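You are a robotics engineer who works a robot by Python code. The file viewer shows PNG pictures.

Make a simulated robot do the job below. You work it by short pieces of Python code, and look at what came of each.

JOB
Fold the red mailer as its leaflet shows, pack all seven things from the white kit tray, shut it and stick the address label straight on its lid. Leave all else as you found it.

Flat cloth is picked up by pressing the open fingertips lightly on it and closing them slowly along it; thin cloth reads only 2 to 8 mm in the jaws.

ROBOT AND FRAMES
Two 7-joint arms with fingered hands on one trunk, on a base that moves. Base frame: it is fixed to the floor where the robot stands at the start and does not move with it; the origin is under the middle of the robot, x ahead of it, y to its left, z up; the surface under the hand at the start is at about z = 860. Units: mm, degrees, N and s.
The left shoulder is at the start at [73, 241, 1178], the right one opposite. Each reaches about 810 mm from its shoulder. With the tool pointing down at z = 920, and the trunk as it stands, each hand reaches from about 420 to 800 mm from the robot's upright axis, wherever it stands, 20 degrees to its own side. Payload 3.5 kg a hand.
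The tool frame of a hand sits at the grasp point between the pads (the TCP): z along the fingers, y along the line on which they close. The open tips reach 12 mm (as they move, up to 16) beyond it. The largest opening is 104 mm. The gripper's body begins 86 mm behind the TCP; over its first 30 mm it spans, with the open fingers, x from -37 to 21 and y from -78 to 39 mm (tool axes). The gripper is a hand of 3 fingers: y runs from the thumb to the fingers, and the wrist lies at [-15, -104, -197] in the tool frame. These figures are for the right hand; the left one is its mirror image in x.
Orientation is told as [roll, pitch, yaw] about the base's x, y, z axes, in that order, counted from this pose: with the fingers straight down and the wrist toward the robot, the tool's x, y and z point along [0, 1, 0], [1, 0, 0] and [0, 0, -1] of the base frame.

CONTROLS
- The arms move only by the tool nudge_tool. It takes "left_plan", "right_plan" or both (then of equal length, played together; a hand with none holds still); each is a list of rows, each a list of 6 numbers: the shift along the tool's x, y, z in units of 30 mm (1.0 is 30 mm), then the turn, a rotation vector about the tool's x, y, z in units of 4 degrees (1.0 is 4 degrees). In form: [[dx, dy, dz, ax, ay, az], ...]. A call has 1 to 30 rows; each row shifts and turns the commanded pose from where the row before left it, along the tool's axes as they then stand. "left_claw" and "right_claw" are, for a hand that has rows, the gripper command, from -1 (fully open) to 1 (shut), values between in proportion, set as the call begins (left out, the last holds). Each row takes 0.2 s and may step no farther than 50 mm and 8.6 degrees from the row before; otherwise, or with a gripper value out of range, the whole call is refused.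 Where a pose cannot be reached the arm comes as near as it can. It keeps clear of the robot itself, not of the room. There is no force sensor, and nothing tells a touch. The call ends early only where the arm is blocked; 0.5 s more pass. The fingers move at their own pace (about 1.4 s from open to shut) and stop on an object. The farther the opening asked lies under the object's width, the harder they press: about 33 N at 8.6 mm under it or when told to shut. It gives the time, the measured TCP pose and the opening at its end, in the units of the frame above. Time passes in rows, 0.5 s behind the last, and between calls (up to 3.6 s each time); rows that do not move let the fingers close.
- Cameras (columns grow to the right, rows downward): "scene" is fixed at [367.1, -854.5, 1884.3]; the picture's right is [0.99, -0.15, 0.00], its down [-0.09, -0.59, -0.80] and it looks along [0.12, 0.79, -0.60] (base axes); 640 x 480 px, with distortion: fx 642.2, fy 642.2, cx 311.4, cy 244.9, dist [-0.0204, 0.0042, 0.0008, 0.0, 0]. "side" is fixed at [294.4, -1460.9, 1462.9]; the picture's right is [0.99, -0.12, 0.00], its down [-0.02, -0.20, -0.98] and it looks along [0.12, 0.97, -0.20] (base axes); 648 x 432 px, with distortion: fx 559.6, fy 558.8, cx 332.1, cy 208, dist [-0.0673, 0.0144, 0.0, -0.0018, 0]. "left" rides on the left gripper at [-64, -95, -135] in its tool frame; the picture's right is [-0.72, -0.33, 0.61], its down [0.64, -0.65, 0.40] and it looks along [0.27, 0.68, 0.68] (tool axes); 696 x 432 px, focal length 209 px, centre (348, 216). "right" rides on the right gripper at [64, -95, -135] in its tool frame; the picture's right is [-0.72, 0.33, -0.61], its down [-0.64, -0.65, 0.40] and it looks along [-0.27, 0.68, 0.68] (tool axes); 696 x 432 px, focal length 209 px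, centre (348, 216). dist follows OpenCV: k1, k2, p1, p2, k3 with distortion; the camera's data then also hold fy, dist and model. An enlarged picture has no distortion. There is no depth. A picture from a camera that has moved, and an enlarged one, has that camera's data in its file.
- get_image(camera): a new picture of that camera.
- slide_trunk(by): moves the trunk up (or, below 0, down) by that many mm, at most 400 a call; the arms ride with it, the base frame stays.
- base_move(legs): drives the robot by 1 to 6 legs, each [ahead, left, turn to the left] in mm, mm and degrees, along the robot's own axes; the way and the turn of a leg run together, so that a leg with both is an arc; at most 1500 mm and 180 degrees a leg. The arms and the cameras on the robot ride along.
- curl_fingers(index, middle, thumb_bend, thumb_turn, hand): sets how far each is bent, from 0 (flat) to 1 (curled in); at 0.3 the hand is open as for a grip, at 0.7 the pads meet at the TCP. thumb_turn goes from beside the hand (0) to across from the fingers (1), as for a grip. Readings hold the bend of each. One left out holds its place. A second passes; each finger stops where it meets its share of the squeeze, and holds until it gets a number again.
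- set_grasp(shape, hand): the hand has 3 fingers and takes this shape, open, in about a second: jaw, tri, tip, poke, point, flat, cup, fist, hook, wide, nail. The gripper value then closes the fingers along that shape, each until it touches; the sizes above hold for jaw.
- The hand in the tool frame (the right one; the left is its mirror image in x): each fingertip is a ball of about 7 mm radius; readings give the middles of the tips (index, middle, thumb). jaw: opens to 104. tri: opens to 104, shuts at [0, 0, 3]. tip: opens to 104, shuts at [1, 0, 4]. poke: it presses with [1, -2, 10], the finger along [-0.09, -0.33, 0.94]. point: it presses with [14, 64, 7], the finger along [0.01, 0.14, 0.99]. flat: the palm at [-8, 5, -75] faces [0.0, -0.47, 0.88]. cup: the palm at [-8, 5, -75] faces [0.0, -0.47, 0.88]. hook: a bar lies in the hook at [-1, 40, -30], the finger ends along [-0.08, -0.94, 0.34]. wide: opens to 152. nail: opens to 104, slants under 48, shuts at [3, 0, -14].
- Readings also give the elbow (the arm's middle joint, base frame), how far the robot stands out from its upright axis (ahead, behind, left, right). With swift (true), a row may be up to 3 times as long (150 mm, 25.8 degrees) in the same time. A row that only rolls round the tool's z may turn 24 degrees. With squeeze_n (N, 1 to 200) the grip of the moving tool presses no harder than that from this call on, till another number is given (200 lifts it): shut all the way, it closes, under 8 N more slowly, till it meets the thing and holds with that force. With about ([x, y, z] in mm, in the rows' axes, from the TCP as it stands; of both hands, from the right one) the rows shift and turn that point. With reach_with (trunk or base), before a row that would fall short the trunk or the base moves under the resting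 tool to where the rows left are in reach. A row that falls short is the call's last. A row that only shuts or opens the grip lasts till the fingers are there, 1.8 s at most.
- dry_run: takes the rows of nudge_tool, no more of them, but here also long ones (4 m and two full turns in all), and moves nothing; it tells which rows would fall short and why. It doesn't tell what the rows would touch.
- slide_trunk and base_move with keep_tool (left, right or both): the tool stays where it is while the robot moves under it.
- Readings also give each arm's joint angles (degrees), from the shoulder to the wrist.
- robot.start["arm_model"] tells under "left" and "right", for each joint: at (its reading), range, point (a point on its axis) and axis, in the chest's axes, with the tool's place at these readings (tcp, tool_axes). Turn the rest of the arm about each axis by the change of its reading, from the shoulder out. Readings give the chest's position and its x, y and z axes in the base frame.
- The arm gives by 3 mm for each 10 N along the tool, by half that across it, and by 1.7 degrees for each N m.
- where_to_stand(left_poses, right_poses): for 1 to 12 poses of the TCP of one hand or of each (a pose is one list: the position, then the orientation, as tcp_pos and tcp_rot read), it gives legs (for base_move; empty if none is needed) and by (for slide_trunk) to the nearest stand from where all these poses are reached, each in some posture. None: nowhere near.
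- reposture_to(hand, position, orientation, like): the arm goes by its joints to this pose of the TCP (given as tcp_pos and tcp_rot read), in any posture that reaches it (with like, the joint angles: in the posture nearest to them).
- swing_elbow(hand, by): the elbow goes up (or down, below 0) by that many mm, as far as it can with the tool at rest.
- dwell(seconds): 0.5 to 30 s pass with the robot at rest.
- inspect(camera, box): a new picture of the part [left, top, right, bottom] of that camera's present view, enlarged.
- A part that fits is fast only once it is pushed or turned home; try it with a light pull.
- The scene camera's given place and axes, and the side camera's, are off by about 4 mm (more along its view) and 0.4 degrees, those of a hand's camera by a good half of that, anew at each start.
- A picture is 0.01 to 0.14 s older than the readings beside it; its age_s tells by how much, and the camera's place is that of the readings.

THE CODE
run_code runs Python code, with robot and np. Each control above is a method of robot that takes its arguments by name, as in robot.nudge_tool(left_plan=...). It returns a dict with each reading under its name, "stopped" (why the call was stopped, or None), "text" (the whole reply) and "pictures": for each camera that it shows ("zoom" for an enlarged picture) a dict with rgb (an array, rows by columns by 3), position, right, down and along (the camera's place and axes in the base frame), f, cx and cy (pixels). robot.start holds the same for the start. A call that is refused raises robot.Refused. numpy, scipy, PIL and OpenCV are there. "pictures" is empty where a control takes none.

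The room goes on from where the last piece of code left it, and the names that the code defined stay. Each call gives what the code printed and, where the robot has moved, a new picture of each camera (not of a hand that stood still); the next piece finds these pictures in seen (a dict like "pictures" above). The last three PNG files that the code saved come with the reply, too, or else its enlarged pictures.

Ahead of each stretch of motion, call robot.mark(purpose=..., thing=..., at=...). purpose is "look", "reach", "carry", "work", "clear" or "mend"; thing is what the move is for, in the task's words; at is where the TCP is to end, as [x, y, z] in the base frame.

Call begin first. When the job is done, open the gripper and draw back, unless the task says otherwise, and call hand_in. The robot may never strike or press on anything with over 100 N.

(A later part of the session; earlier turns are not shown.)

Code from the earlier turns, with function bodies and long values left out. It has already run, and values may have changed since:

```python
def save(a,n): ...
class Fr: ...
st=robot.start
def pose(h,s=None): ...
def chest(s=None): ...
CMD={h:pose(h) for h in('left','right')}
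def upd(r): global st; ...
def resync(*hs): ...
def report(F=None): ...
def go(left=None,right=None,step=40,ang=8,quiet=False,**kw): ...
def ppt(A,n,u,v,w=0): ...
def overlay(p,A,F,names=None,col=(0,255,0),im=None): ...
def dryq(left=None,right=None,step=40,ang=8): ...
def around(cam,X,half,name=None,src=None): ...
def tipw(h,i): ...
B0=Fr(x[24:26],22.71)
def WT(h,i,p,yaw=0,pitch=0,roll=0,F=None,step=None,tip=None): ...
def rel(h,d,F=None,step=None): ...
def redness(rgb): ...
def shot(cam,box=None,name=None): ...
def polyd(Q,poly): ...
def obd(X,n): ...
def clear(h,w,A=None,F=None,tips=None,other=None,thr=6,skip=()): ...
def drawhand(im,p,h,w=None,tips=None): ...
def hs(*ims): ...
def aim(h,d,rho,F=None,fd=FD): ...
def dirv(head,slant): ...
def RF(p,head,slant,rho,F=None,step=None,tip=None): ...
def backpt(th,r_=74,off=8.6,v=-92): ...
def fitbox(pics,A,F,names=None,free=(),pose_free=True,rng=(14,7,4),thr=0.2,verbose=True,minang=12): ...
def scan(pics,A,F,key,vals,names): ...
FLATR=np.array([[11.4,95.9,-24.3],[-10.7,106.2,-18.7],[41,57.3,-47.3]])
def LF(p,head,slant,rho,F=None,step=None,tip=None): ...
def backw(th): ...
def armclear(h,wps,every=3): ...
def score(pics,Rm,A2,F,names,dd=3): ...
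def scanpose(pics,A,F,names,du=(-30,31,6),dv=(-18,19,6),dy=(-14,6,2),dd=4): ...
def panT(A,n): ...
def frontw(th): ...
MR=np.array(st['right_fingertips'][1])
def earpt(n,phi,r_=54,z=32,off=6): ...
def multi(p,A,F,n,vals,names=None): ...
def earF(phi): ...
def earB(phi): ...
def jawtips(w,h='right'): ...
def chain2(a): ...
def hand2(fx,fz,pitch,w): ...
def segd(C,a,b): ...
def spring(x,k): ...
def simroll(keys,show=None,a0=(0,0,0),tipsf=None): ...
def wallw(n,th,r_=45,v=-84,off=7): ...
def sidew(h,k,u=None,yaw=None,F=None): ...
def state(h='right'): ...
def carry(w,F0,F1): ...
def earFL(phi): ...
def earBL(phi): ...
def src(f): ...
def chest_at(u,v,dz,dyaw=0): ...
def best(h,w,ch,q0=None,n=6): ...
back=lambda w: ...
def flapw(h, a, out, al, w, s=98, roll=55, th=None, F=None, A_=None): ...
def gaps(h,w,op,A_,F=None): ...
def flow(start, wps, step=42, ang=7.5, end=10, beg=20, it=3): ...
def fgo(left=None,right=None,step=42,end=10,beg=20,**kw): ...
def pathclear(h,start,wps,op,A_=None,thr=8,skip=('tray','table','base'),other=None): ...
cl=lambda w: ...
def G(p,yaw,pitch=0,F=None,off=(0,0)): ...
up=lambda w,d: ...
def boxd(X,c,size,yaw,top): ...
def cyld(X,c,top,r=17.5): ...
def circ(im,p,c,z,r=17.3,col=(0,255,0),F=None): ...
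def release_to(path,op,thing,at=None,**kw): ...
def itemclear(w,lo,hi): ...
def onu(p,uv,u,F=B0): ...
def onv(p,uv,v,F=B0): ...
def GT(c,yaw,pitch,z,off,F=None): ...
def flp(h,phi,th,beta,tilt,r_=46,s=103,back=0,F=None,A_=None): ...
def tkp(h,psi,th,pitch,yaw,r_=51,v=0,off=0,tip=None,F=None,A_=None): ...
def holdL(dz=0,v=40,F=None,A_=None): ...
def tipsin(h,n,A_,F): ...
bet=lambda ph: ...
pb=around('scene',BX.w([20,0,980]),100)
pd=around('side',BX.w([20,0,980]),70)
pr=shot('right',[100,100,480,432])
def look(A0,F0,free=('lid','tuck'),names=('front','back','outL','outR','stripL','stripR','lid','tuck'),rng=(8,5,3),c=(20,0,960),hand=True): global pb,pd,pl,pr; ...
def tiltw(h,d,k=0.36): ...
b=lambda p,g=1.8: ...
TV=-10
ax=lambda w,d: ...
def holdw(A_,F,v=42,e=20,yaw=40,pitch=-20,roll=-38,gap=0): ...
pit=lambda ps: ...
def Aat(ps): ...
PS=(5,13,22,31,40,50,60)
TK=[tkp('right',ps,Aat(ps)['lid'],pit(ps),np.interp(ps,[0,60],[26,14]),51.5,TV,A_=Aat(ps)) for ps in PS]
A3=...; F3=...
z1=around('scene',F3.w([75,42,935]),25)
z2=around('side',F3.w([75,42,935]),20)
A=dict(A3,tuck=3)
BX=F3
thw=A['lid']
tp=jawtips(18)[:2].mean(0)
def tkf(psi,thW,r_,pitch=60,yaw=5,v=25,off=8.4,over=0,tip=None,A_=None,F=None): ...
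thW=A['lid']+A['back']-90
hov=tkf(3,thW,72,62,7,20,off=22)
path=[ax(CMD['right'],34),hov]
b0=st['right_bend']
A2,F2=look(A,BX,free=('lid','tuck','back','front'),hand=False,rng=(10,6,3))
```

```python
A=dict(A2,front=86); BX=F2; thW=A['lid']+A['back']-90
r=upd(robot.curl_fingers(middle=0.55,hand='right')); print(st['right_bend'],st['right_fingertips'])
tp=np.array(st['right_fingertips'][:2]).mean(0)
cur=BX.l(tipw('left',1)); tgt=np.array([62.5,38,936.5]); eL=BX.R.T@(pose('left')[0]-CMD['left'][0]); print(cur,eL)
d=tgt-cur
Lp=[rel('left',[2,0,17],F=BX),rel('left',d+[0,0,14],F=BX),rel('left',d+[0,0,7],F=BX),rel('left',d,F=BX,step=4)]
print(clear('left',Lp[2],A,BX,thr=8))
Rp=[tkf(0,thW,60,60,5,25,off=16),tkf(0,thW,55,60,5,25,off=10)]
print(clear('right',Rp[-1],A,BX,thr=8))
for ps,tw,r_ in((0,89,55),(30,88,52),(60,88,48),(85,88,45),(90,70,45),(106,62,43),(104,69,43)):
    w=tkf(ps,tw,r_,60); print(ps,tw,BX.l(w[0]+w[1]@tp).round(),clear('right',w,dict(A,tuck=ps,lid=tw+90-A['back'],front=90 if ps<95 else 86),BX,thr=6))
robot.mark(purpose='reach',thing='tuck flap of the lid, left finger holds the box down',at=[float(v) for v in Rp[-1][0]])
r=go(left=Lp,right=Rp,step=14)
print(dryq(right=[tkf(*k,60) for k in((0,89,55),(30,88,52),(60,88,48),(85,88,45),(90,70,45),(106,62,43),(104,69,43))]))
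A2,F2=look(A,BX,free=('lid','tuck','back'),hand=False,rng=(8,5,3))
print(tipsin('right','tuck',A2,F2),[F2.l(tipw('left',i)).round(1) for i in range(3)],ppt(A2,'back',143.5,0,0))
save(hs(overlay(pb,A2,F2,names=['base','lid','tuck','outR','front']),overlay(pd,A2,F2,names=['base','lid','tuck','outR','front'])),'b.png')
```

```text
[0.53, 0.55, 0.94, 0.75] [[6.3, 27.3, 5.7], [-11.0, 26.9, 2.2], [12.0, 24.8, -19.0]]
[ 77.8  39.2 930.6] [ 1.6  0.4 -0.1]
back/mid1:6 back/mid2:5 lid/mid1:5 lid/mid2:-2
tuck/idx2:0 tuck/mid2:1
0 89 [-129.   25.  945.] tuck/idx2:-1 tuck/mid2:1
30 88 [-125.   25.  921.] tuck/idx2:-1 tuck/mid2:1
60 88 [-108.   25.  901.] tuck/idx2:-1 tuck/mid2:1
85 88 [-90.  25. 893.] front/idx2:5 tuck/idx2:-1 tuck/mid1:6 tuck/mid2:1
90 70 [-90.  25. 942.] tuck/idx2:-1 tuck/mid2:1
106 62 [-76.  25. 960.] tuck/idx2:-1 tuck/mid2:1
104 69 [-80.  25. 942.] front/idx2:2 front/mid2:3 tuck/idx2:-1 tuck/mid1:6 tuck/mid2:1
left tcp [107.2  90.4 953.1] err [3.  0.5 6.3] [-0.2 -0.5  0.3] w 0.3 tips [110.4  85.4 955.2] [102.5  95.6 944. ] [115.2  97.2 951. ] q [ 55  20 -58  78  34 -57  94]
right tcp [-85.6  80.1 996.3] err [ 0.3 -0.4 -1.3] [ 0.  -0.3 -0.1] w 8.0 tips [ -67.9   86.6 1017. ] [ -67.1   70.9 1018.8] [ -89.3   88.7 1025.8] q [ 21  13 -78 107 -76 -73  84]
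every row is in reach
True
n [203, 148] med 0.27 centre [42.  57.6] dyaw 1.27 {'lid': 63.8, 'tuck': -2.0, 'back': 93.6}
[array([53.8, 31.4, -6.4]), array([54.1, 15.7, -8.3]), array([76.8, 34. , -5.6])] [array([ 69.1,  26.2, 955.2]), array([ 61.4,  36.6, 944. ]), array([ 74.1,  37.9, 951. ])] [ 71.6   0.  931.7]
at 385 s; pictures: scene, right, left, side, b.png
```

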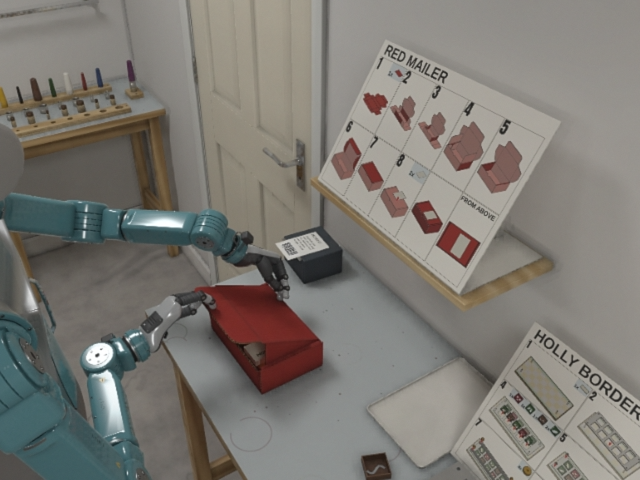

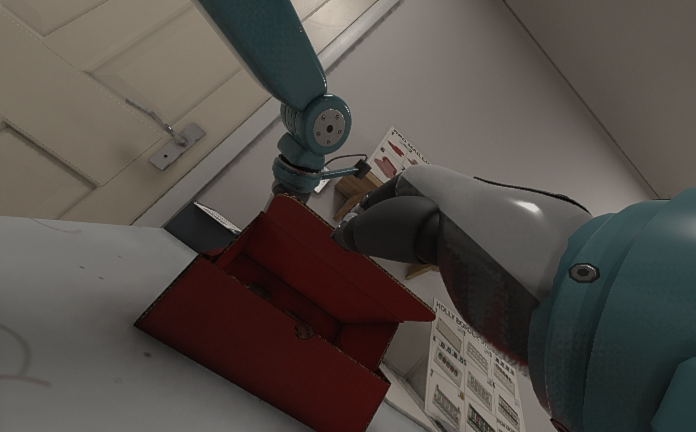

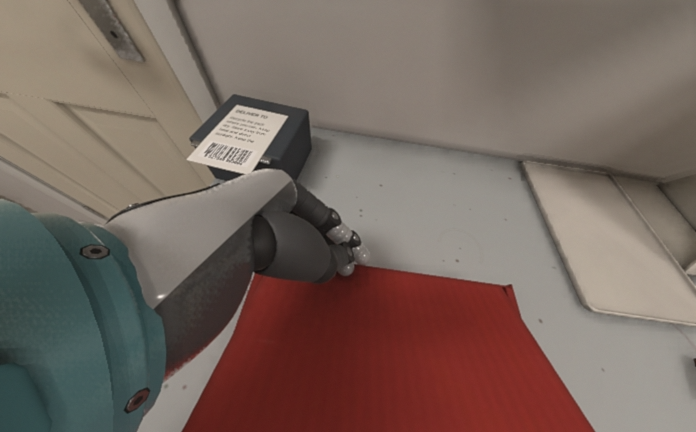

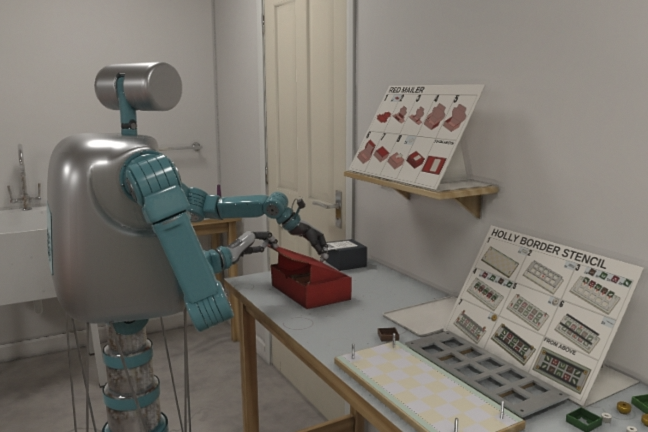

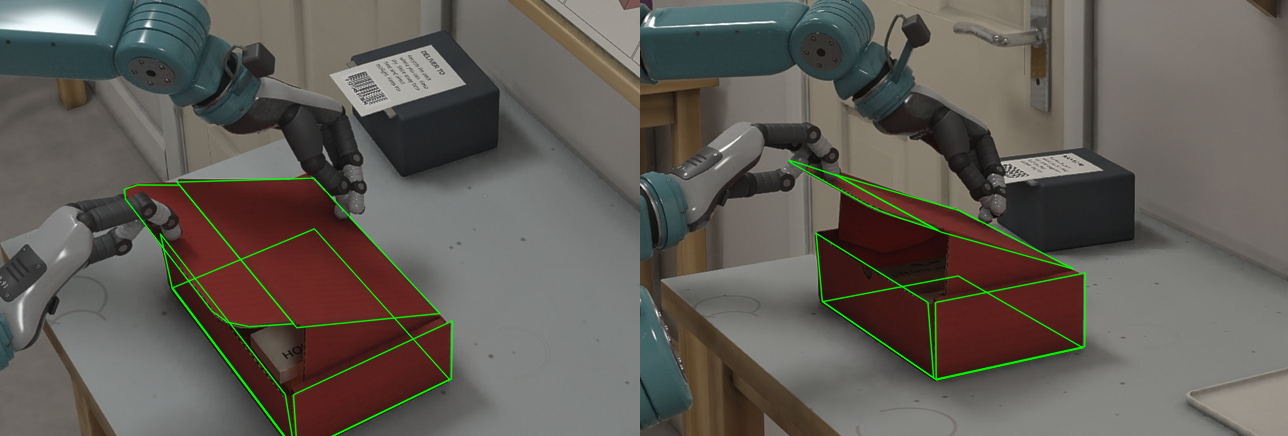

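```python
A=dict(A2,front=86); BX=F2
K=[(0,74,55,0),(0,82,55,0),(0,89,55,1),(15,89,54,3),(30,89,52.5,4),(45,89,50.5,5),(60,89,48.5,5)]
Rp=[tkf(k[0],k[1],k[2],60,over=k[3]) for k in K]
robot.mark(purpose='work',thing='tuck flap of the lid',at=[float(v) for v in Rp[-1][0]])
r=go(right=Rp,left=[rel('left',[0,0,-2.5],step=0.5)],step=12)
A2,F2=look(dict(A,lid=89+90-A['back'],tuck=56),BX,free=('lid','tuck','back'),names=('outL','outR','stripR','stripL','lid','tuck'),hand=False,rng=(10,6,3),c=(-10,0,920))
print(tipsin('right','tuck',A2,F2),[F2.l(tipw('left',i)).round(1) for i in range(3)],st['right_bend'])
save(hs(overlay(pb,A2,F2,names=['base','lid','tuck','outR']),overlay(pd,A2,F2,names=['base','lid','tuck','outR'])),'b.png')
z1=around('side',F2.w([-85,-100,920]),22); save(b(z1,1.5),'a.png')
```

```text
left tcp [105.3  88.8 944.6] err [ 1.2 -1.1  0.3] [-0.  -0.1  0.2] w 0.3 tips [105.   82.3 948.3] [ 94.8  94.  942. ] [113.3  95.6 942.5] q [ 55  19 -58  77  34 -57  94]
right tcp [-80.8  81.5 875.2] err [-1.2  0.7  1.7] [ 0.1 -0.4  0.1] w 10.9 tips [-61.6  89.2 897.7] [-63.1  72.1 895.9] [-86.4  93.1 906.2] q [ 20   8 -81  78 -86 -73 110]
n [94, 66] med 0.29 centre [44.8 56.2] dyaw 0.31 {'lid': 73.6, 'tuck': 85.7, 'back': 102.1}
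[array([ 45.9,  33.5, -13.6]), array([ 47.9,  16.4, -14.9]), array([ 41.2,  37.6, -39.3])] [array([ 60.3,  25.7, 948.3]), array([ 50.2,  37.5, 942. ]), array([ 68.7,  39. , 942.5])] [0.52, 0.56, 1.0, 0.72]
at 389 s; pictures: scene, right, left, side, b.png, a.png
```

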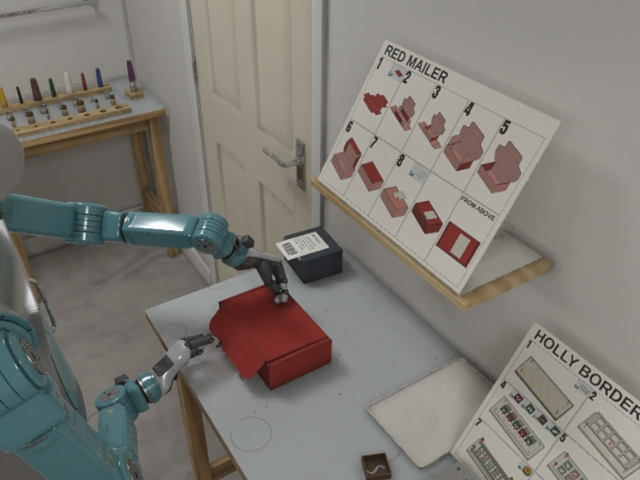

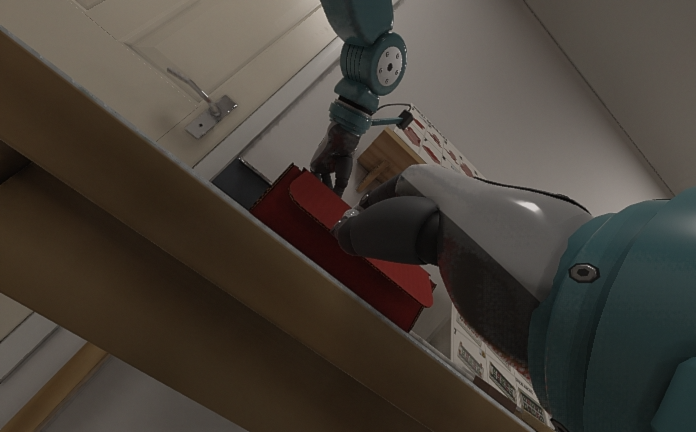

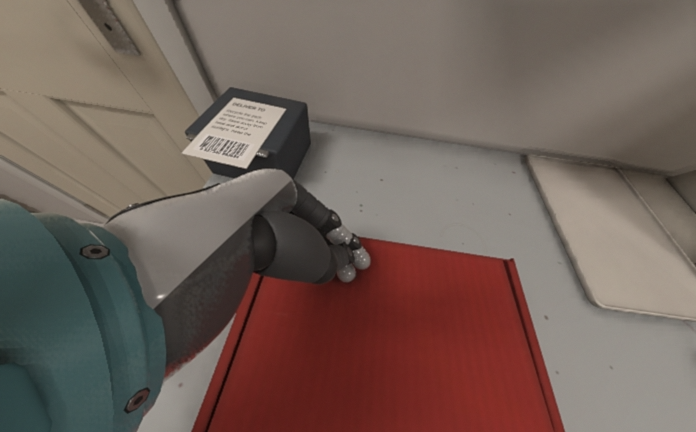

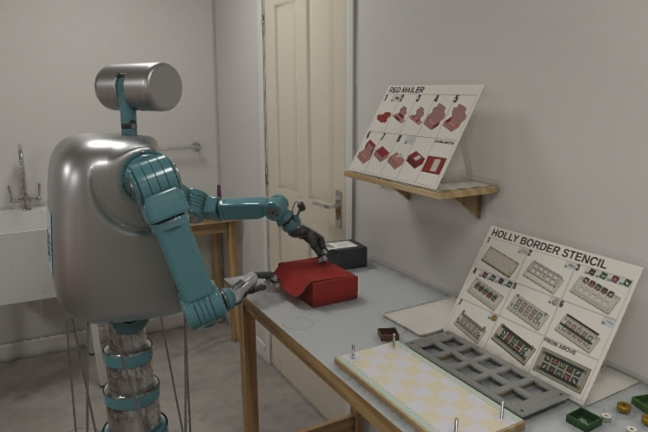

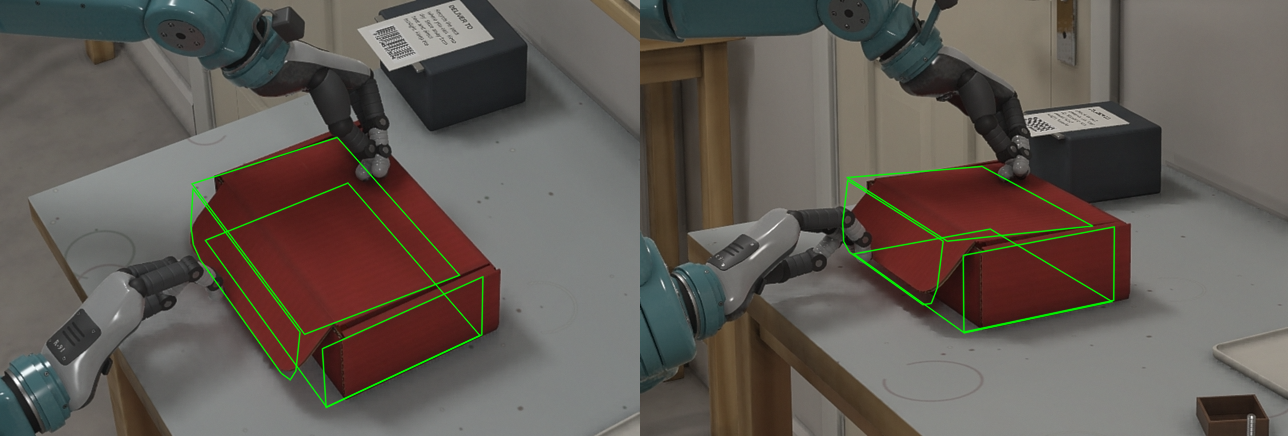

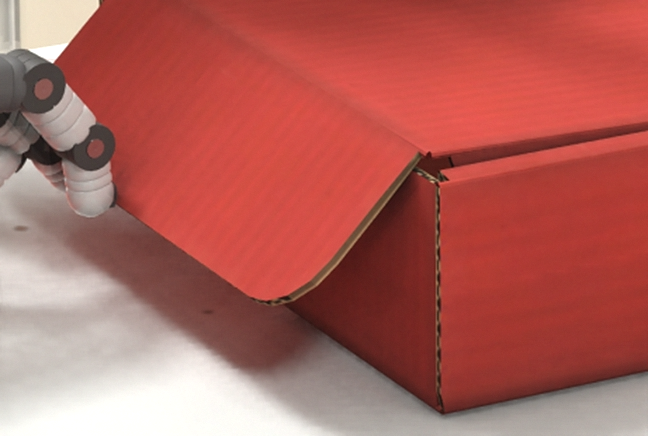

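```python
As=dict(A,back=93,lid=84,tuck=48,front=88)
Fs=Fr(B0.w([63,56,0]),B0.yaw+0.5)
A2,F2=look(As,Fs,free=('lid','tuck','back'),names=('outL','outR','stripR','stripL','lid','tuck'),hand=False,rng=(8,5,3),c=(-10,0,920))
print(tipsin('right','tuck',A2,F2),[F2.l(tipw('left',i)).round(1) for i in range(3)],ppt(A2,'back',143.5,0,0),ppt(A2,'lid',288.5,0,0))
save(hs(overlay(pb,A2,F2,names=['base','lid','tuck','outR']),overlay(pd,A2,F2,names=['base','lid','tuck','outR'])),'b.png')
```

```text
n [149, 119] med 0.31 centre [60.7 56.3] dyaw 0.53 {'lid': 86.3, 'tuck': 51.9, 'back': 92.3}
[array([ 59.8,  34. , -12.4]), array([ 62.2,  16.9, -12.6]), array([ 69. ,  38.2, -36.9])] [array([ 44.5,  25.6, 948.3]), array([ 34.5,  37.4, 942. ]), array([ 53. ,  38.8, 942.5])] [ 73.1   0.  931.7] [-73.2   0.  936.5]
at 389 s; pictures: b.png
```

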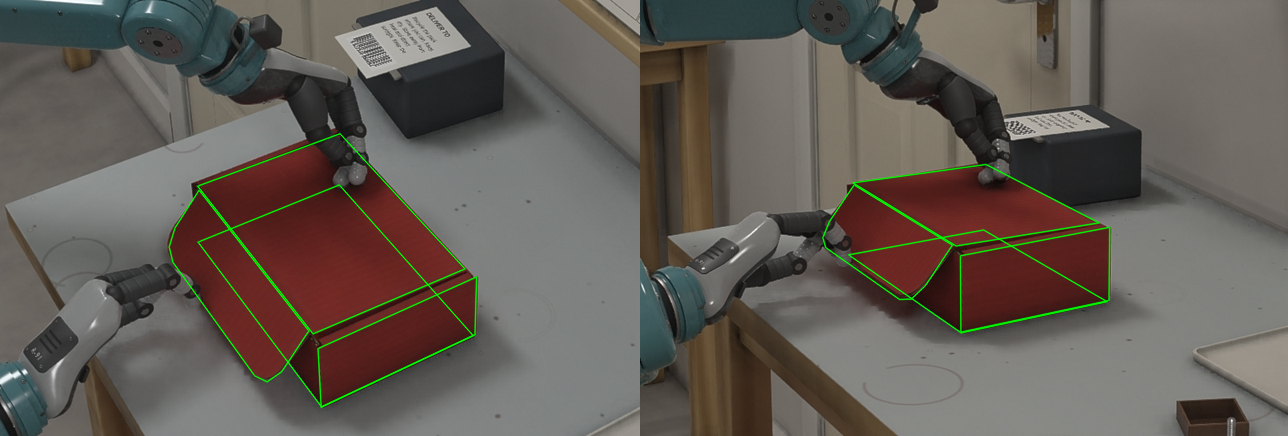

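```python
A=dict(A2,front=88); BX=F2
Rl=CMD['left'][1]; Wl=lambda p:(BX.w(p),Rl)
print(BX.l(CMD['left'][0]))
Hb=Wl([81,33,938.3])
robot.mark(purpose='mend',thing='back wall of the mailer, to steady it',at=[float(v) for v in Hb[0]])
r=fgo(left=[rel('left',[4,0,14],F=BX),Wl([90,33,958]),Wl([88,33,940]),Hb],step=16,beg=10,end=6)
A2,F2=look(A,BX,free=('lid','tuck','back'),names=('outL','outR','stripR','stripL','lid','tuck'),hand=False,rng=(8,5,3),c=(-10,0,920))
print(tipsin('right','tuck',A2,F2),[F2.l(tipw('left',i)).round(1) for i in range(3)],ppt(A2,'back',143.5,0,0),ppt(A2,'lid',288.5,0,0))
z1=around('scene',F2.w([75,42,935]),25); z2=around('side',F2.w([-95,0,910]),28); save(hs(b(z1,1.4),b(z2,1.4)),'a.png')
```

```text
[ 43.8  33.2 944.3]
left tcp [143.5  89.9 947.5] err [ 2.1 -0.2  9.2] [-0.4 -0.4  0.3] w 0.3 tips [143.1  83.4 951.2] [133.   95.1 944.8] [151.5  96.6 945.4] q [ 58  14 -57  63  38 -52  87]
right tcp [-80.1  80.8 874.1] err [-0.5 -0.   0.6] [-0.  -0.   0.2] w 7.6 tips [-62.6  88.9 895.8] [-62.2  70.7 896.1] [-83.9  90.2 904.6] q [ 20   8 -81  78 -86 -73 110]
n [71, 61] med 0.24 centre [56.9 54.8] dyaw -1.00 {'lid': 98.9, 'tuck': 64.3, 'back': 80.2}
[array([ 60.7,  32. , -36.7]), array([ 60.2,  13.8, -36.2]), array([ 62.5,  32.9, -59.7])] [array([ 85.7,  30. , 951.2]), array([ 75.4,  41.5, 944.8]), array([ 93.9,  43.4, 945.4])] [ 87.6   0.  930.5] [-58.7   0.  934.4]
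at 391 s; pictures: scene, right, left, side, a.png
```

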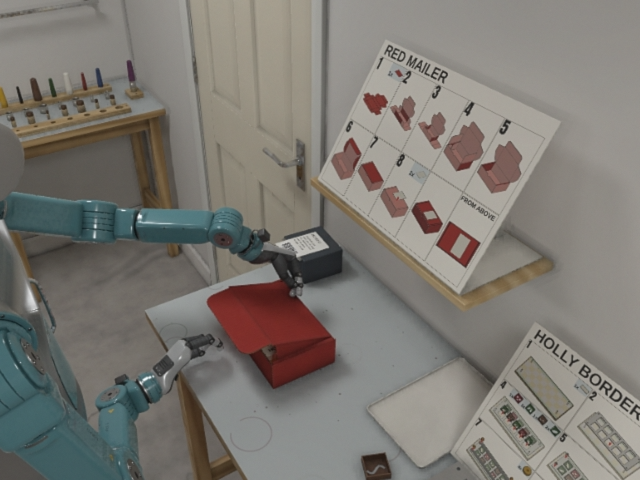

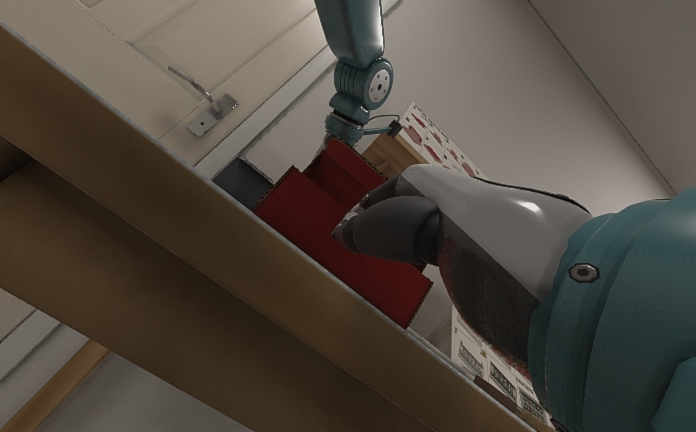

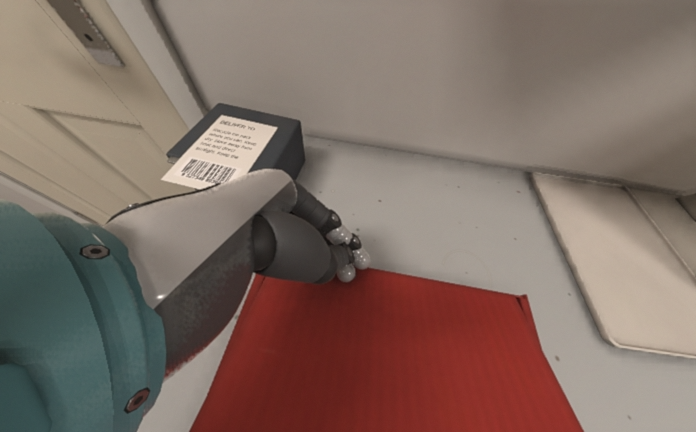

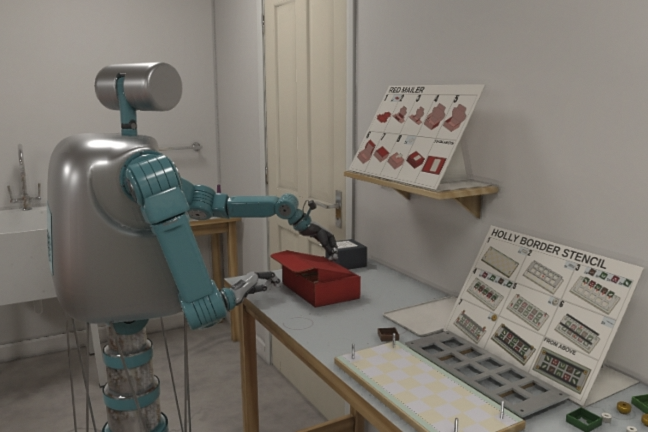

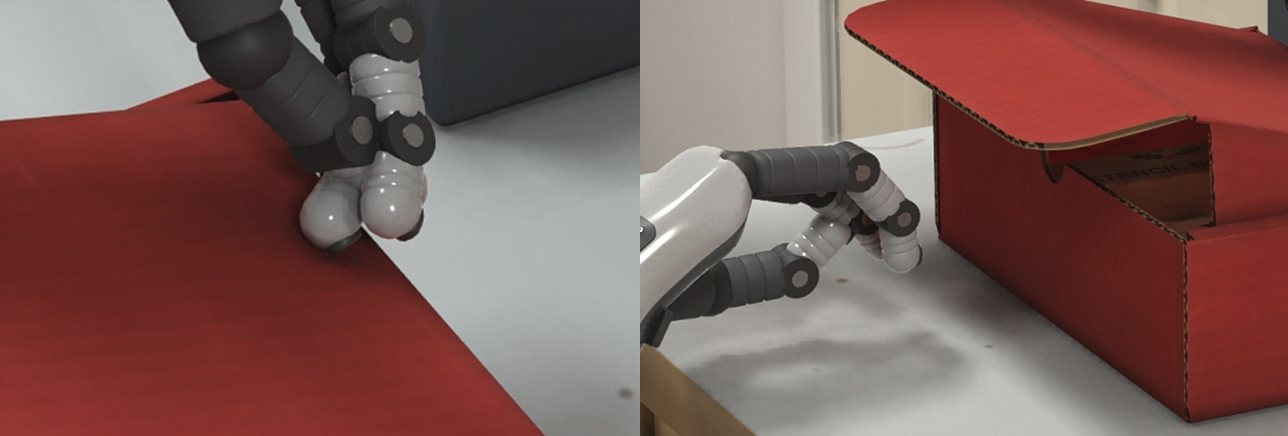

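```python
As=dict(A,back=93,lid=71,tuck=25,front=87)
Fs=Fr(B0.w([72,56,0]),B0.yaw+0.5)
Fs=scanpose([pb,pd],As,Fs,['outL','outR','front','lid','tuck'],du=(-8,9,2),dv=(-6,7,2),dy=(-3,3.1,1))
A2,F2=look(As,Fs,free=('lid','tuck','back','front'),names=('outL','outR','stripR','stripL','lid','tuck','front'),hand=False,rng=(8,5,3),c=(-10,0,930))
print([F2.l(tipw('left',i)).round(1) for i in range(3)],ppt(A2,'back',143.5,0,0),ppt(A2,'lid',288.5,0,0),st['right_fingertips'],st['right_bend'])
save(hs(overlay(pb,A2,F2,names=['base','lid','tuck','outR','front']),overlay(pd,A2,F2,names=['base','lid','tuck','outR','front'])),'b.png')
```

```text
n [160, 135] med 0.36 centre [73.5 54.6] dyaw -0.89 {'lid': 69.6, 'tuck': 17.2, 'back': 94.7, 'front': 90.0}
[array([ 69.1,  29.8, 951.2]), array([ 58.8,  41.4, 944.8]), array([ 77.3,  43.2, 945.4])] [ 70.2   0.  931.6] [-70.4   0.  972. ] [[6.1, 28.0, 5.0], [-12.0, 27.4, 3.4], [9.8, 25.0, -17.6]] [0.53, 0.55, 1.0, 0.77]
at 391 s; pictures: b.png
```

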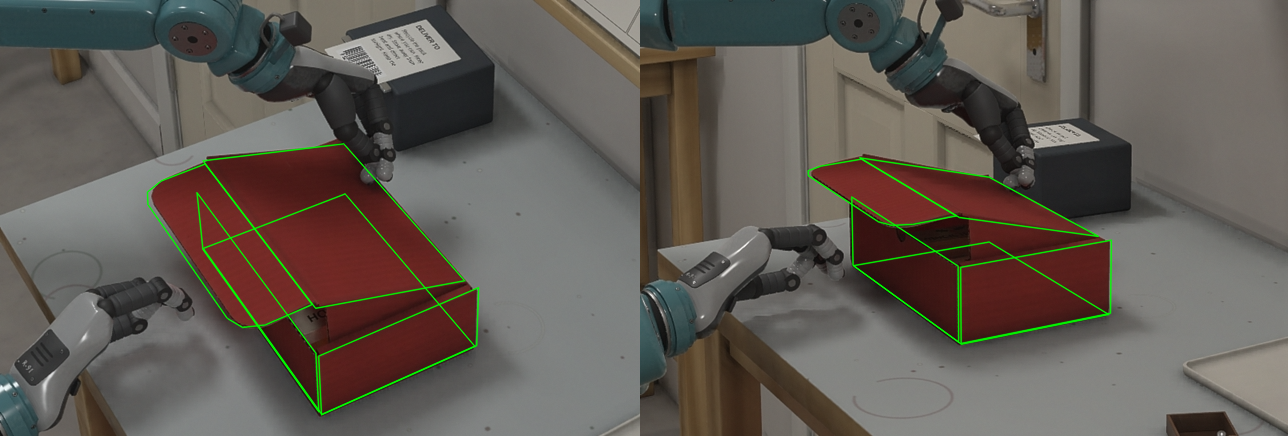

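```python
A=dict(A2,back=93.8,lid=70.5); BX=F2; thW=74.3
tp=np.array(st['right_fingertips'][:2]).mean(0)
Wt=lambda p,pitch:WT('right',0,p,5,pitch,0,BX,tip=tp)
app=[Wt([-165,28,925],62),Wt([-160,28,1000],68),tkf(17,thW,48,70,v=28,off=22),tkf(17,thW,47,70,v=28,off=10)]
for w in flow(CMD['right'],app,20):
    c=clear('right',w,A,BX,thr=4,other=(CMD['left'],))
    if c: print(BX.l(w[0]+w[1]@tp).round(),c)
K=[(28,74.3,45,72,2),(40,74,43.5,74,3),(52,74,42.5,76,4),(64,73.5,42,78,4),(76,73,41.5,80,4),(88,72,41,82,4)]
Rp=[tkf(k[0],k[1],k[2],k[3],v=28,over=k[4]) for k in K]
for k,w in zip(K,Rp): print(k,BX.l(w[0]+w[1]@tp).round(),clear('right',w,dict(A,tuck=k[0],lid=k[1]-3.8),BX,thr=6))
print(dryq(right=app+Rp+[tkf(114,60,40,84,v=28),tkf(110,70,40,84,v=28)]))
```

```text
[-117.   28.  981.] tuck/idx2:2 tuck/mid2:2
(28, 74.3, 45, 72, 2) [-115.   28.  969.] tuck/idx2:-2 tuck/mid2:-2 tuck/thb2:4
(40, 74, 43.5, 74, 3) [-112.   28.  960.] tuck/idx2:-3 tuck/mid2:-3
(52, 74, 42.5, 76, 4) [-107.   28.  951.] tuck/idx2:-4 tuck/mid2:-4
(64, 73.5, 42, 78, 4) [-102.   28.  946.] tuck/idx2:-4 tuck/mid2:-4
(76, 73, 41.5, 80, 4) [-95.  28. 941.] table/flange:4 tuck/idx2:-4 tuck/mid2:-4
(88, 72, 41, 82, 4) [-87.  28. 940.] front/idx2:6 front/mid2:6 table/flange:-8 table/palm:3 tuck/idx2:-4 tuck/mid2:-4
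every row is in reach
True
at 391 s; pictures: scene, side
```

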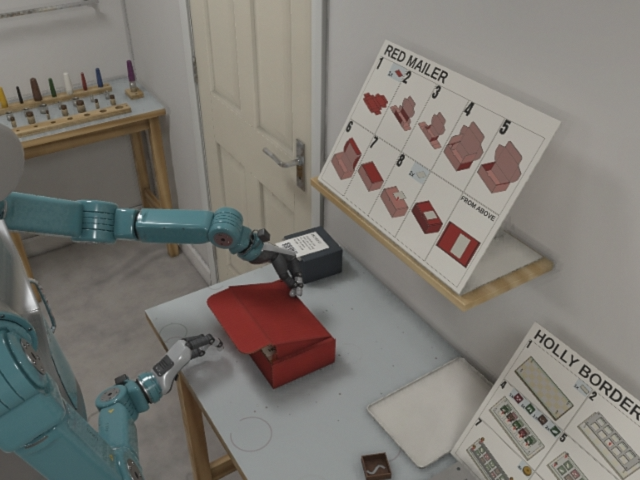

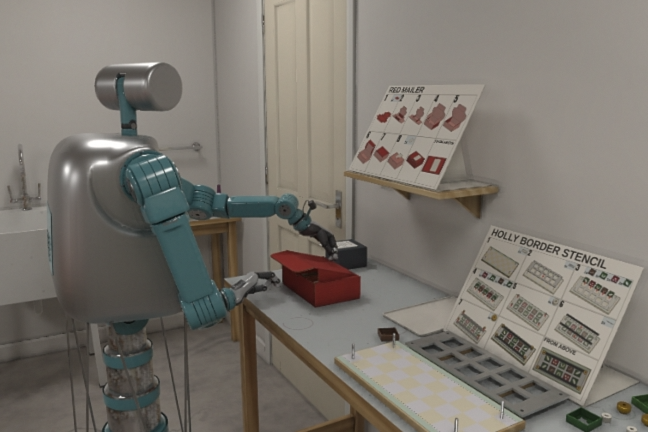

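```python
app=[Wt([-165,28,925],62),Wt([-160,28,1002],68),tkf(17,thW,52,70,v=28,off=22),tkf(17,thW,50,70,v=28,off=10)]
K=[(28,74.3,47.5,2),(40,74,45.5,3),(52,74,44,4),(64,73.5,42.5,4),(76,73,41.5,4),(88,72,40.5,4)]
Rp=[tkf(k[0],k[1],k[2],70,v=28,over=k[3]) for k in K]
for w in Rp[-1:]+[tkf(110,70,38,70,v=28)]: print(clear('right',w,None,BX,thr=30))
robot.mark(purpose='mend',thing='tuck flap of the lid',at=[float(v) for v in app[-1][0]])
r=fgo(right=app,step=30,beg=14,end=8,quiet=True)
robot.mark(purpose='work',thing='tuck flap of the lid',at=[float(v) for v in Rp[-1][0]])
r=go(right=Rp,step=11)
pb=around('scene',BX.w([-10,0,930]),95); pd=around('side',BX.w([-10,0,930]),65)
best_=max(((score([pb,pd],[redness(pb['rgb']),redness(pd['rgb'])],dict(A,lid=l,tuck=t),Fr(BX.w([du,0,0]),BX.yaw),['lid','tuck','outR'],3),l,t,du) for l in range(62,88,3) for t in range(40,101,6) for du in (0,5,10,15)),key=lambda x:x[0]); print(best_)
A2,F2=look(dict(A,lid=best_[1],tuck=best_[2]),Fr(BX.w([best_[3],0,0]),BX.yaw),free=('lid','tuck','back'),names=('outL','outR','stripR','stripL','lid','tuck'),hand=False,rng=(6,4,3),c=(-10,0,930))
print(tipsin('right','tuck',A2,F2),[F2.l(tipw('left',i)).round(1) for i in range(3)],ppt(A2,'back',143.5,0,0))
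save(hs(overlay(pb,A2,F2,names=['base','lid','tuck','outR']),overlay(pd,A2,F2,names=['base','lid','tuck','outR'])),'b.png')
save(b(around('side',F2.w([-85,-30,935]),28),1.5),'a.png')
```

```text
table/cam:30 table/flange:23
table/cam:19 table/flange:20
left tcp [142.6  89.5 942. ] err [ 1.3 -0.6  3.7] [-0.2 -0.3  0.2] w 0.3 tips [142.3  82.9 945.7] [132.1  94.7 939.3] [150.7  96.2 939.9] q [ 58  14 -57  63  38 -52  87]
right tcp [-27.5  84.2 915.1] err [-0.6 -1.7 -0.6] [ 0.1 -0.1  0.2] w 6.1 tips [-14.1  91.3 938.6] [-14.1  73.1 939.7] [-34.2  91.1 942.4] q [ 26   3 -80  68 -91 -75 116]
(np.int64(172), 83, 40, 0)
n [153, 126] med 0.27 centre [70.  54.5] dyaw -0.75 {'lid': 84.3, 'tuck': 34.4, 'back': 92.2}
[array([11.1, 35.7, -3. ]), array([10.3, 17.6, -3.8]), array([ 26.3,  35.2, -16.6])] [array([ 71.9,  29.4, 945.7]), array([ 61.6,  41. , 939.3]), array([ 80.1,  42.8, 939.9])] [ 73.3   0.  931.7]
at 395 s; pictures: scene, right, left, side, b.png, a.png
```

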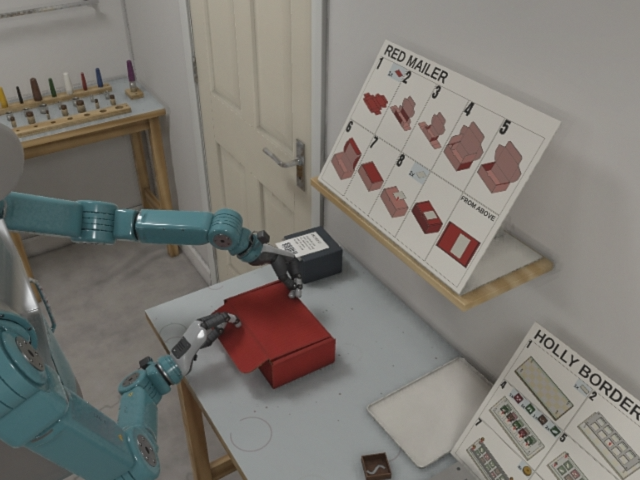

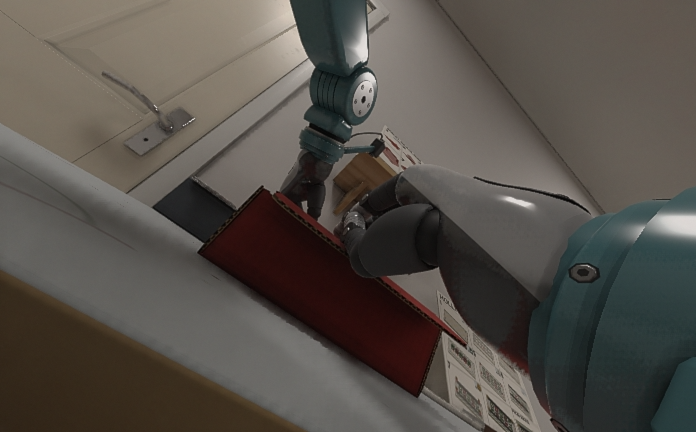

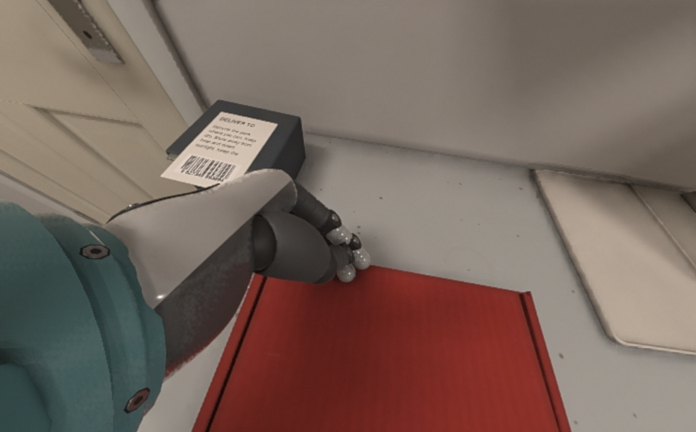

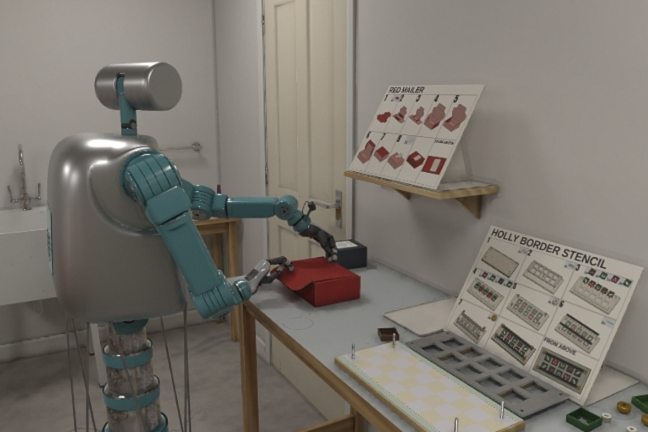

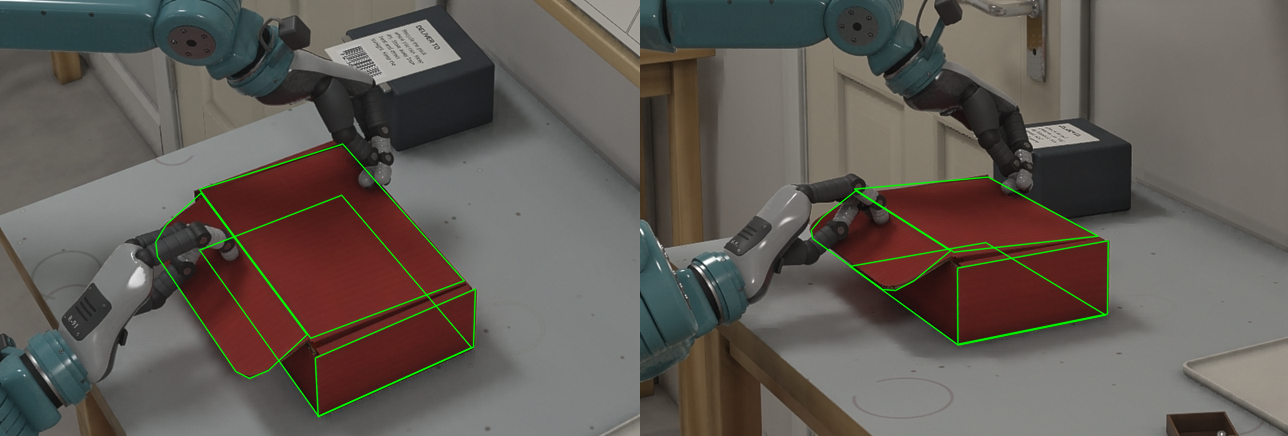

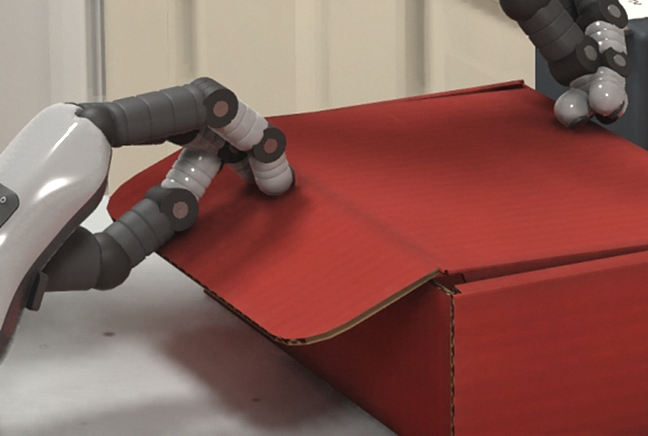

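```python
A=dict(A2,front=90); BX=F2; print(FLATR,MR,st['right_fingertips'])
def tkm(psi,thW,r_,slant,yaw=6,v=25,off=8.4,over=0,A_=None,F=None):
    A2=dict(A_ or A); A2.update(tuck=psi); A2['lid']=thW+90-A2['back']
    return WT('right',0,ppt(A2,'tuck',288.5+r_,v,-(off-over)),yaw,fe-slant,0,F or BX,tip=FLATR[1])
dv_=np.array(FLATR[1])-[-12,26,-85]; fe=np.degrees(np.arctan2(dv_[2],dv_[1])); print('finger dir below y',fe)
for k in((20,78,48,28),(34,88,46,26),(55,88,44,20),(75,88,42,15),(90,88,41,12),(95,72,40,10),(112,60,39,8),(110,70,39,8)):
    w=tkm(*k); q,e,m,pts=best('right',w,chest())
    print(k,BX.l(w[0]+w[1]@FLATR[1]).round(),clear('right',w,dict(A,tuck=k[0],lid=k[1]+90-A['back']),BX,tips=FLATR,thr=14,other=(CMD['left'],)),'| e%.0f m%.0f'%(e,m),q.round().astype(int),B0.l(pts[3]).round(),B0.l(pts[5]).round())
print(st['stands out'])
```

```text
[[ 11.4  95.9 -24.3]
 [-10.7 106.2 -18.7]
 [ 41.   57.3 -47.3]] [-10.9 105.9 -19.4] [[6.1, 26.8, 5.0], [-12.0, 27.4, 3.4], [7.4, 23.6, -15.1]]
finger dir below y 39.57997056694782
(20, 78, 48, 28) [-119.   25.  965.] tuck/idx2:5 tuck/mid1:11 tuck/mid2:0 | e0 m23 [  9   0 -58 118 -33 -88  45] [-417. -165.  981.] [-289.   55. 1097.]
(34, 88, 46, 26) [-117.   25.  921.] tuck/idx2:10 tuck/mid2:0 | e0 m27 [  9   4 -61 110 -35 -80  54] [-418. -187.  980.] [-292.   54. 1045.]
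(55, 88, 44, 20) [-107.   25.  907.] tuck/idx2:12 tuck/mid2:0 | e0 m29 [ 10   6 -64 104 -41 -72  63] [-414. -198.  980.] [-294.   53. 1005.]
(75, 88, 42, 15) [-95.  25. 899.] front/mid2:10 tuck/idx2:14 tuck/mid2:0 | e0 m30 [ 12   7 -65  97 -47 -67  71] [-407. -201.  981.] [-289.   52.  974.]
(90, 88, 41, 12) [-84.  25. 896.] front/idx2:14 front/mid2:0 tuck/idx2:14 tuck/mid2:0 | e0 m30 [ 13   7 -66  93 -51 -64  76] [-400. -201.  983.] [-282.   52.  957.]
(95, 72, 40, 10) [-85.  25. 940.] front/mid2:3 tuck/idx2:14 tuck/mid2:0 | e0 m30 [ 13   7 -65 100 -50 -67  70] [-401. -203.  982.] [-284.   51.  991.]
(112, 60, 39, 8) [-69.  25. 967.] tuck/idx2:14 tuck/mid2:0 | e0 m30 [ 15   7 -64 102 -49 -68  68] [-388. -201.  985.] [-270.   51. 1009.]
(110, 70, 39, 8) [-74.  25. 942.] front/idx2:7 front/mid1:14 front/mid2:2 tuck/idx2:14 tuck/mid2:0 | e0 m30 [ 14   7 -65  98 -51 -66  73] [-394. -202.  984.] [-275.   51.  984.]
[682.0, 240.0, 369.0, 300.0]
at 395 s; pictures: none, as the robot has not moved
```

```python
mid=WT('right',0,[-135,25,1045],6,42,0,BX,tip=FLATR[1])
print(BX.l(mid[0]),BX.l(CMD['right'][0]))
Rp=[rel('right',[-25,0,45],F=BX),mid]
robot.mark(purpose='mend',thing='tuck flap of the lid',at=[float(v) for v in tkm(20,78,48,28)[0]])
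r=fgo(right=Rp,step=26,beg=12,end=20,quiet=True)
r=upd(robot.set_grasp(shape='flat',hand='right'))
A2,F2=look(dict(A,lid=74,tuck=19),BX,free=('lid','tuck','back'),names=('outL','outR','stripR','stripL','lid','tuck'),hand=False,rng=(12,6,3),c=(-10,0,930))
report(F2); print(ppt(A2,'back',143.5,0,0),st['right_fingertips'])
save(hs(overlay(pb,A2,F2,names=['base','lid','tuck','outR']),overlay(pd,A2,F2,names=['base','lid','tuck','outR'])),'b.png')
```

```text
[-202.2   28.7  960. ] [-97.3  30.2 915.7]
n [119, 101] med 0.25 centre [70.  54.5] dyaw -0.72 {'lid': 79.5, 'tuck': -2.1, 'back': 92.6}
left tcp [ 72.1  35.9 942. ] err [ 1.3 -0.6  3.7] [-0.1 -0.2  0.3] w 0.3 tips [ 71.9  29.4 945.7] [ 61.6  41.  939.4] [ 80.1  42.8 939.9] q [ 58  14 -57  63  38 -52  87]
right tcp [-181.8   29.6  961.2] err [20.4  0.8  1.2] [ 0.7 -7.5 -0.3] w 96.3 tips [-138.6   46.3 1045.4] [-126.5   24.1 1044.2] [-185.1   72.6 1029.7] q [ 17  10 -77 108 -68 -76  78]
[ 72.8   0.  931.7] [[12.2, 93.0, -20.8], [-11.0, 98.5, -12.5], [43.0, 52.7, -43.8]]
at 398 s; pictures: scene, right, side, b.png
```

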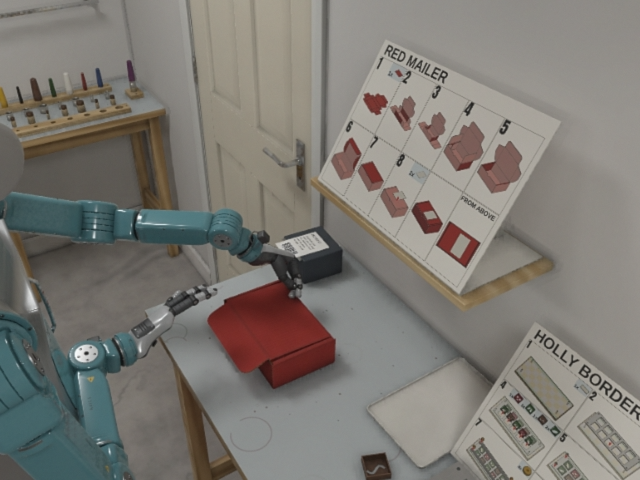

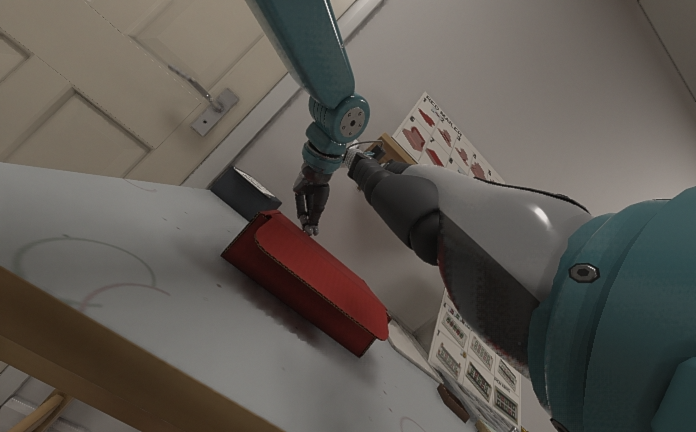

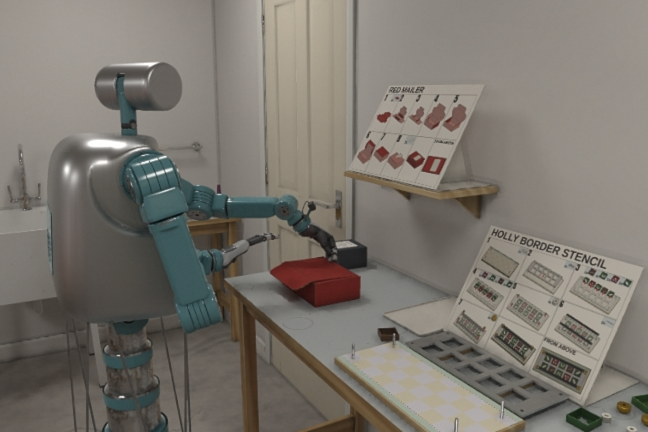

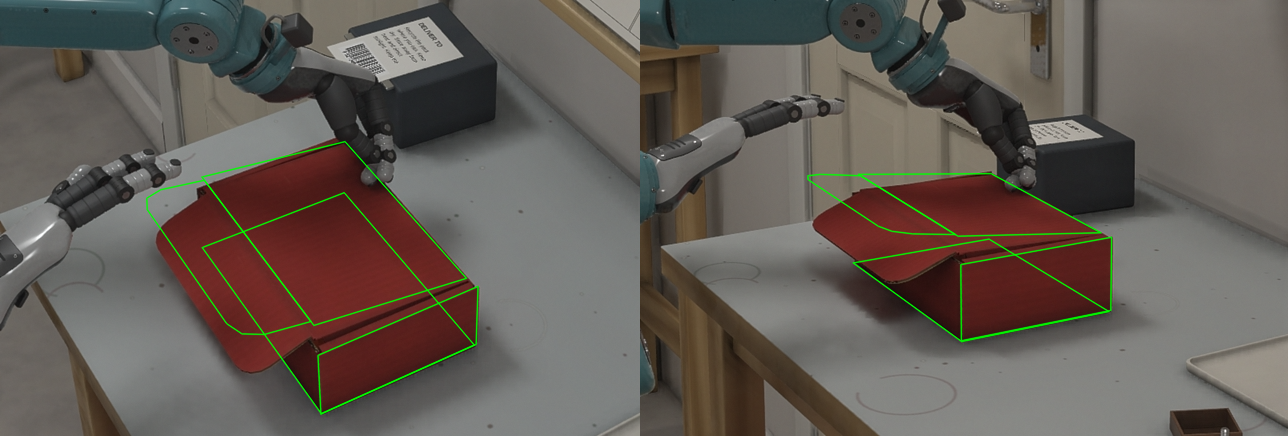

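```python
resync('right')
A2,F2=fitbox([pb,pd],dict(A,lid=84,tuck=29),BX,names=['outL','outR','stripR','stripL','lid','tuck'],free=['lid','tuck','back'],rng=(8,5,3))
save(hs(overlay(pb,A2,F2,names=['base','lid','tuck','outR']),overlay(pd,A2,F2,names=['base','lid','tuck','outR'])),'b.png')
A=A2; BX=F2; thW=A['lid']+A['back']-90; ps0=A['tuck']; print(thW,ps0,st['right_bend'])
app=[tkm(ps0,thW,46,24,off=45),tkm(ps0,thW,46,24,off=11)]
K=[(45,88,45,22,2),(58,88.5,44,19,3),(71,89,43,16,3),(83,89,42,14,4),(91,89,41.5,12,4)]
Rp=[tkm(*k[:4],over=k[4]) for k in K]
print(dryq(right=flow(CMD['right'],app)+Rp,ang=8.5))
for w in flow(CMD['right'],app,20): print(BX.l(w[0]+w[1]@FLATR[1]).round(),B0.l(w[0]+w[1]@np.array([-15,-104,-197])).round(),clear('right',w,A,BX,tips=FLATR,thr=6))
```

```text
n [171, 136] med 0.32 centre [70.3 54.4] dyaw -0.94 {'lid': 83.9, 'tuck': 33.8, 'back': 92.3}
86.21361240946001 33.79912162982864 [0.04, 0.05, 0.33, 0.14]
right hand would fall short: row 1, 2, 3, 4 (row 1: the arm would meet the robot's body; short by 15.0 mm and 7.0 degrees; another posture of the arm reaches the last pose; with reach_with the robot looks for a place from which the rows are in reach)
False
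[-126.   24. 1036.] [-330.   53. 1027.] 
[-127.   25. 1017.] [-330.   53. 1041.] 
[-129.   25.  995.] [-326.   54. 1055.] 
[-131.   25.  972.] [-319.   55. 1064.] 
[-128.   25.  945.] [-307.   55. 1059.] 
[-122.   25.  934.] [-300.   55. 1049.] 
[-119.   25.  929.] [-297.   55. 1044.] tuck/mid2:3
at 398 s; pictures: scene, side, b.png
```

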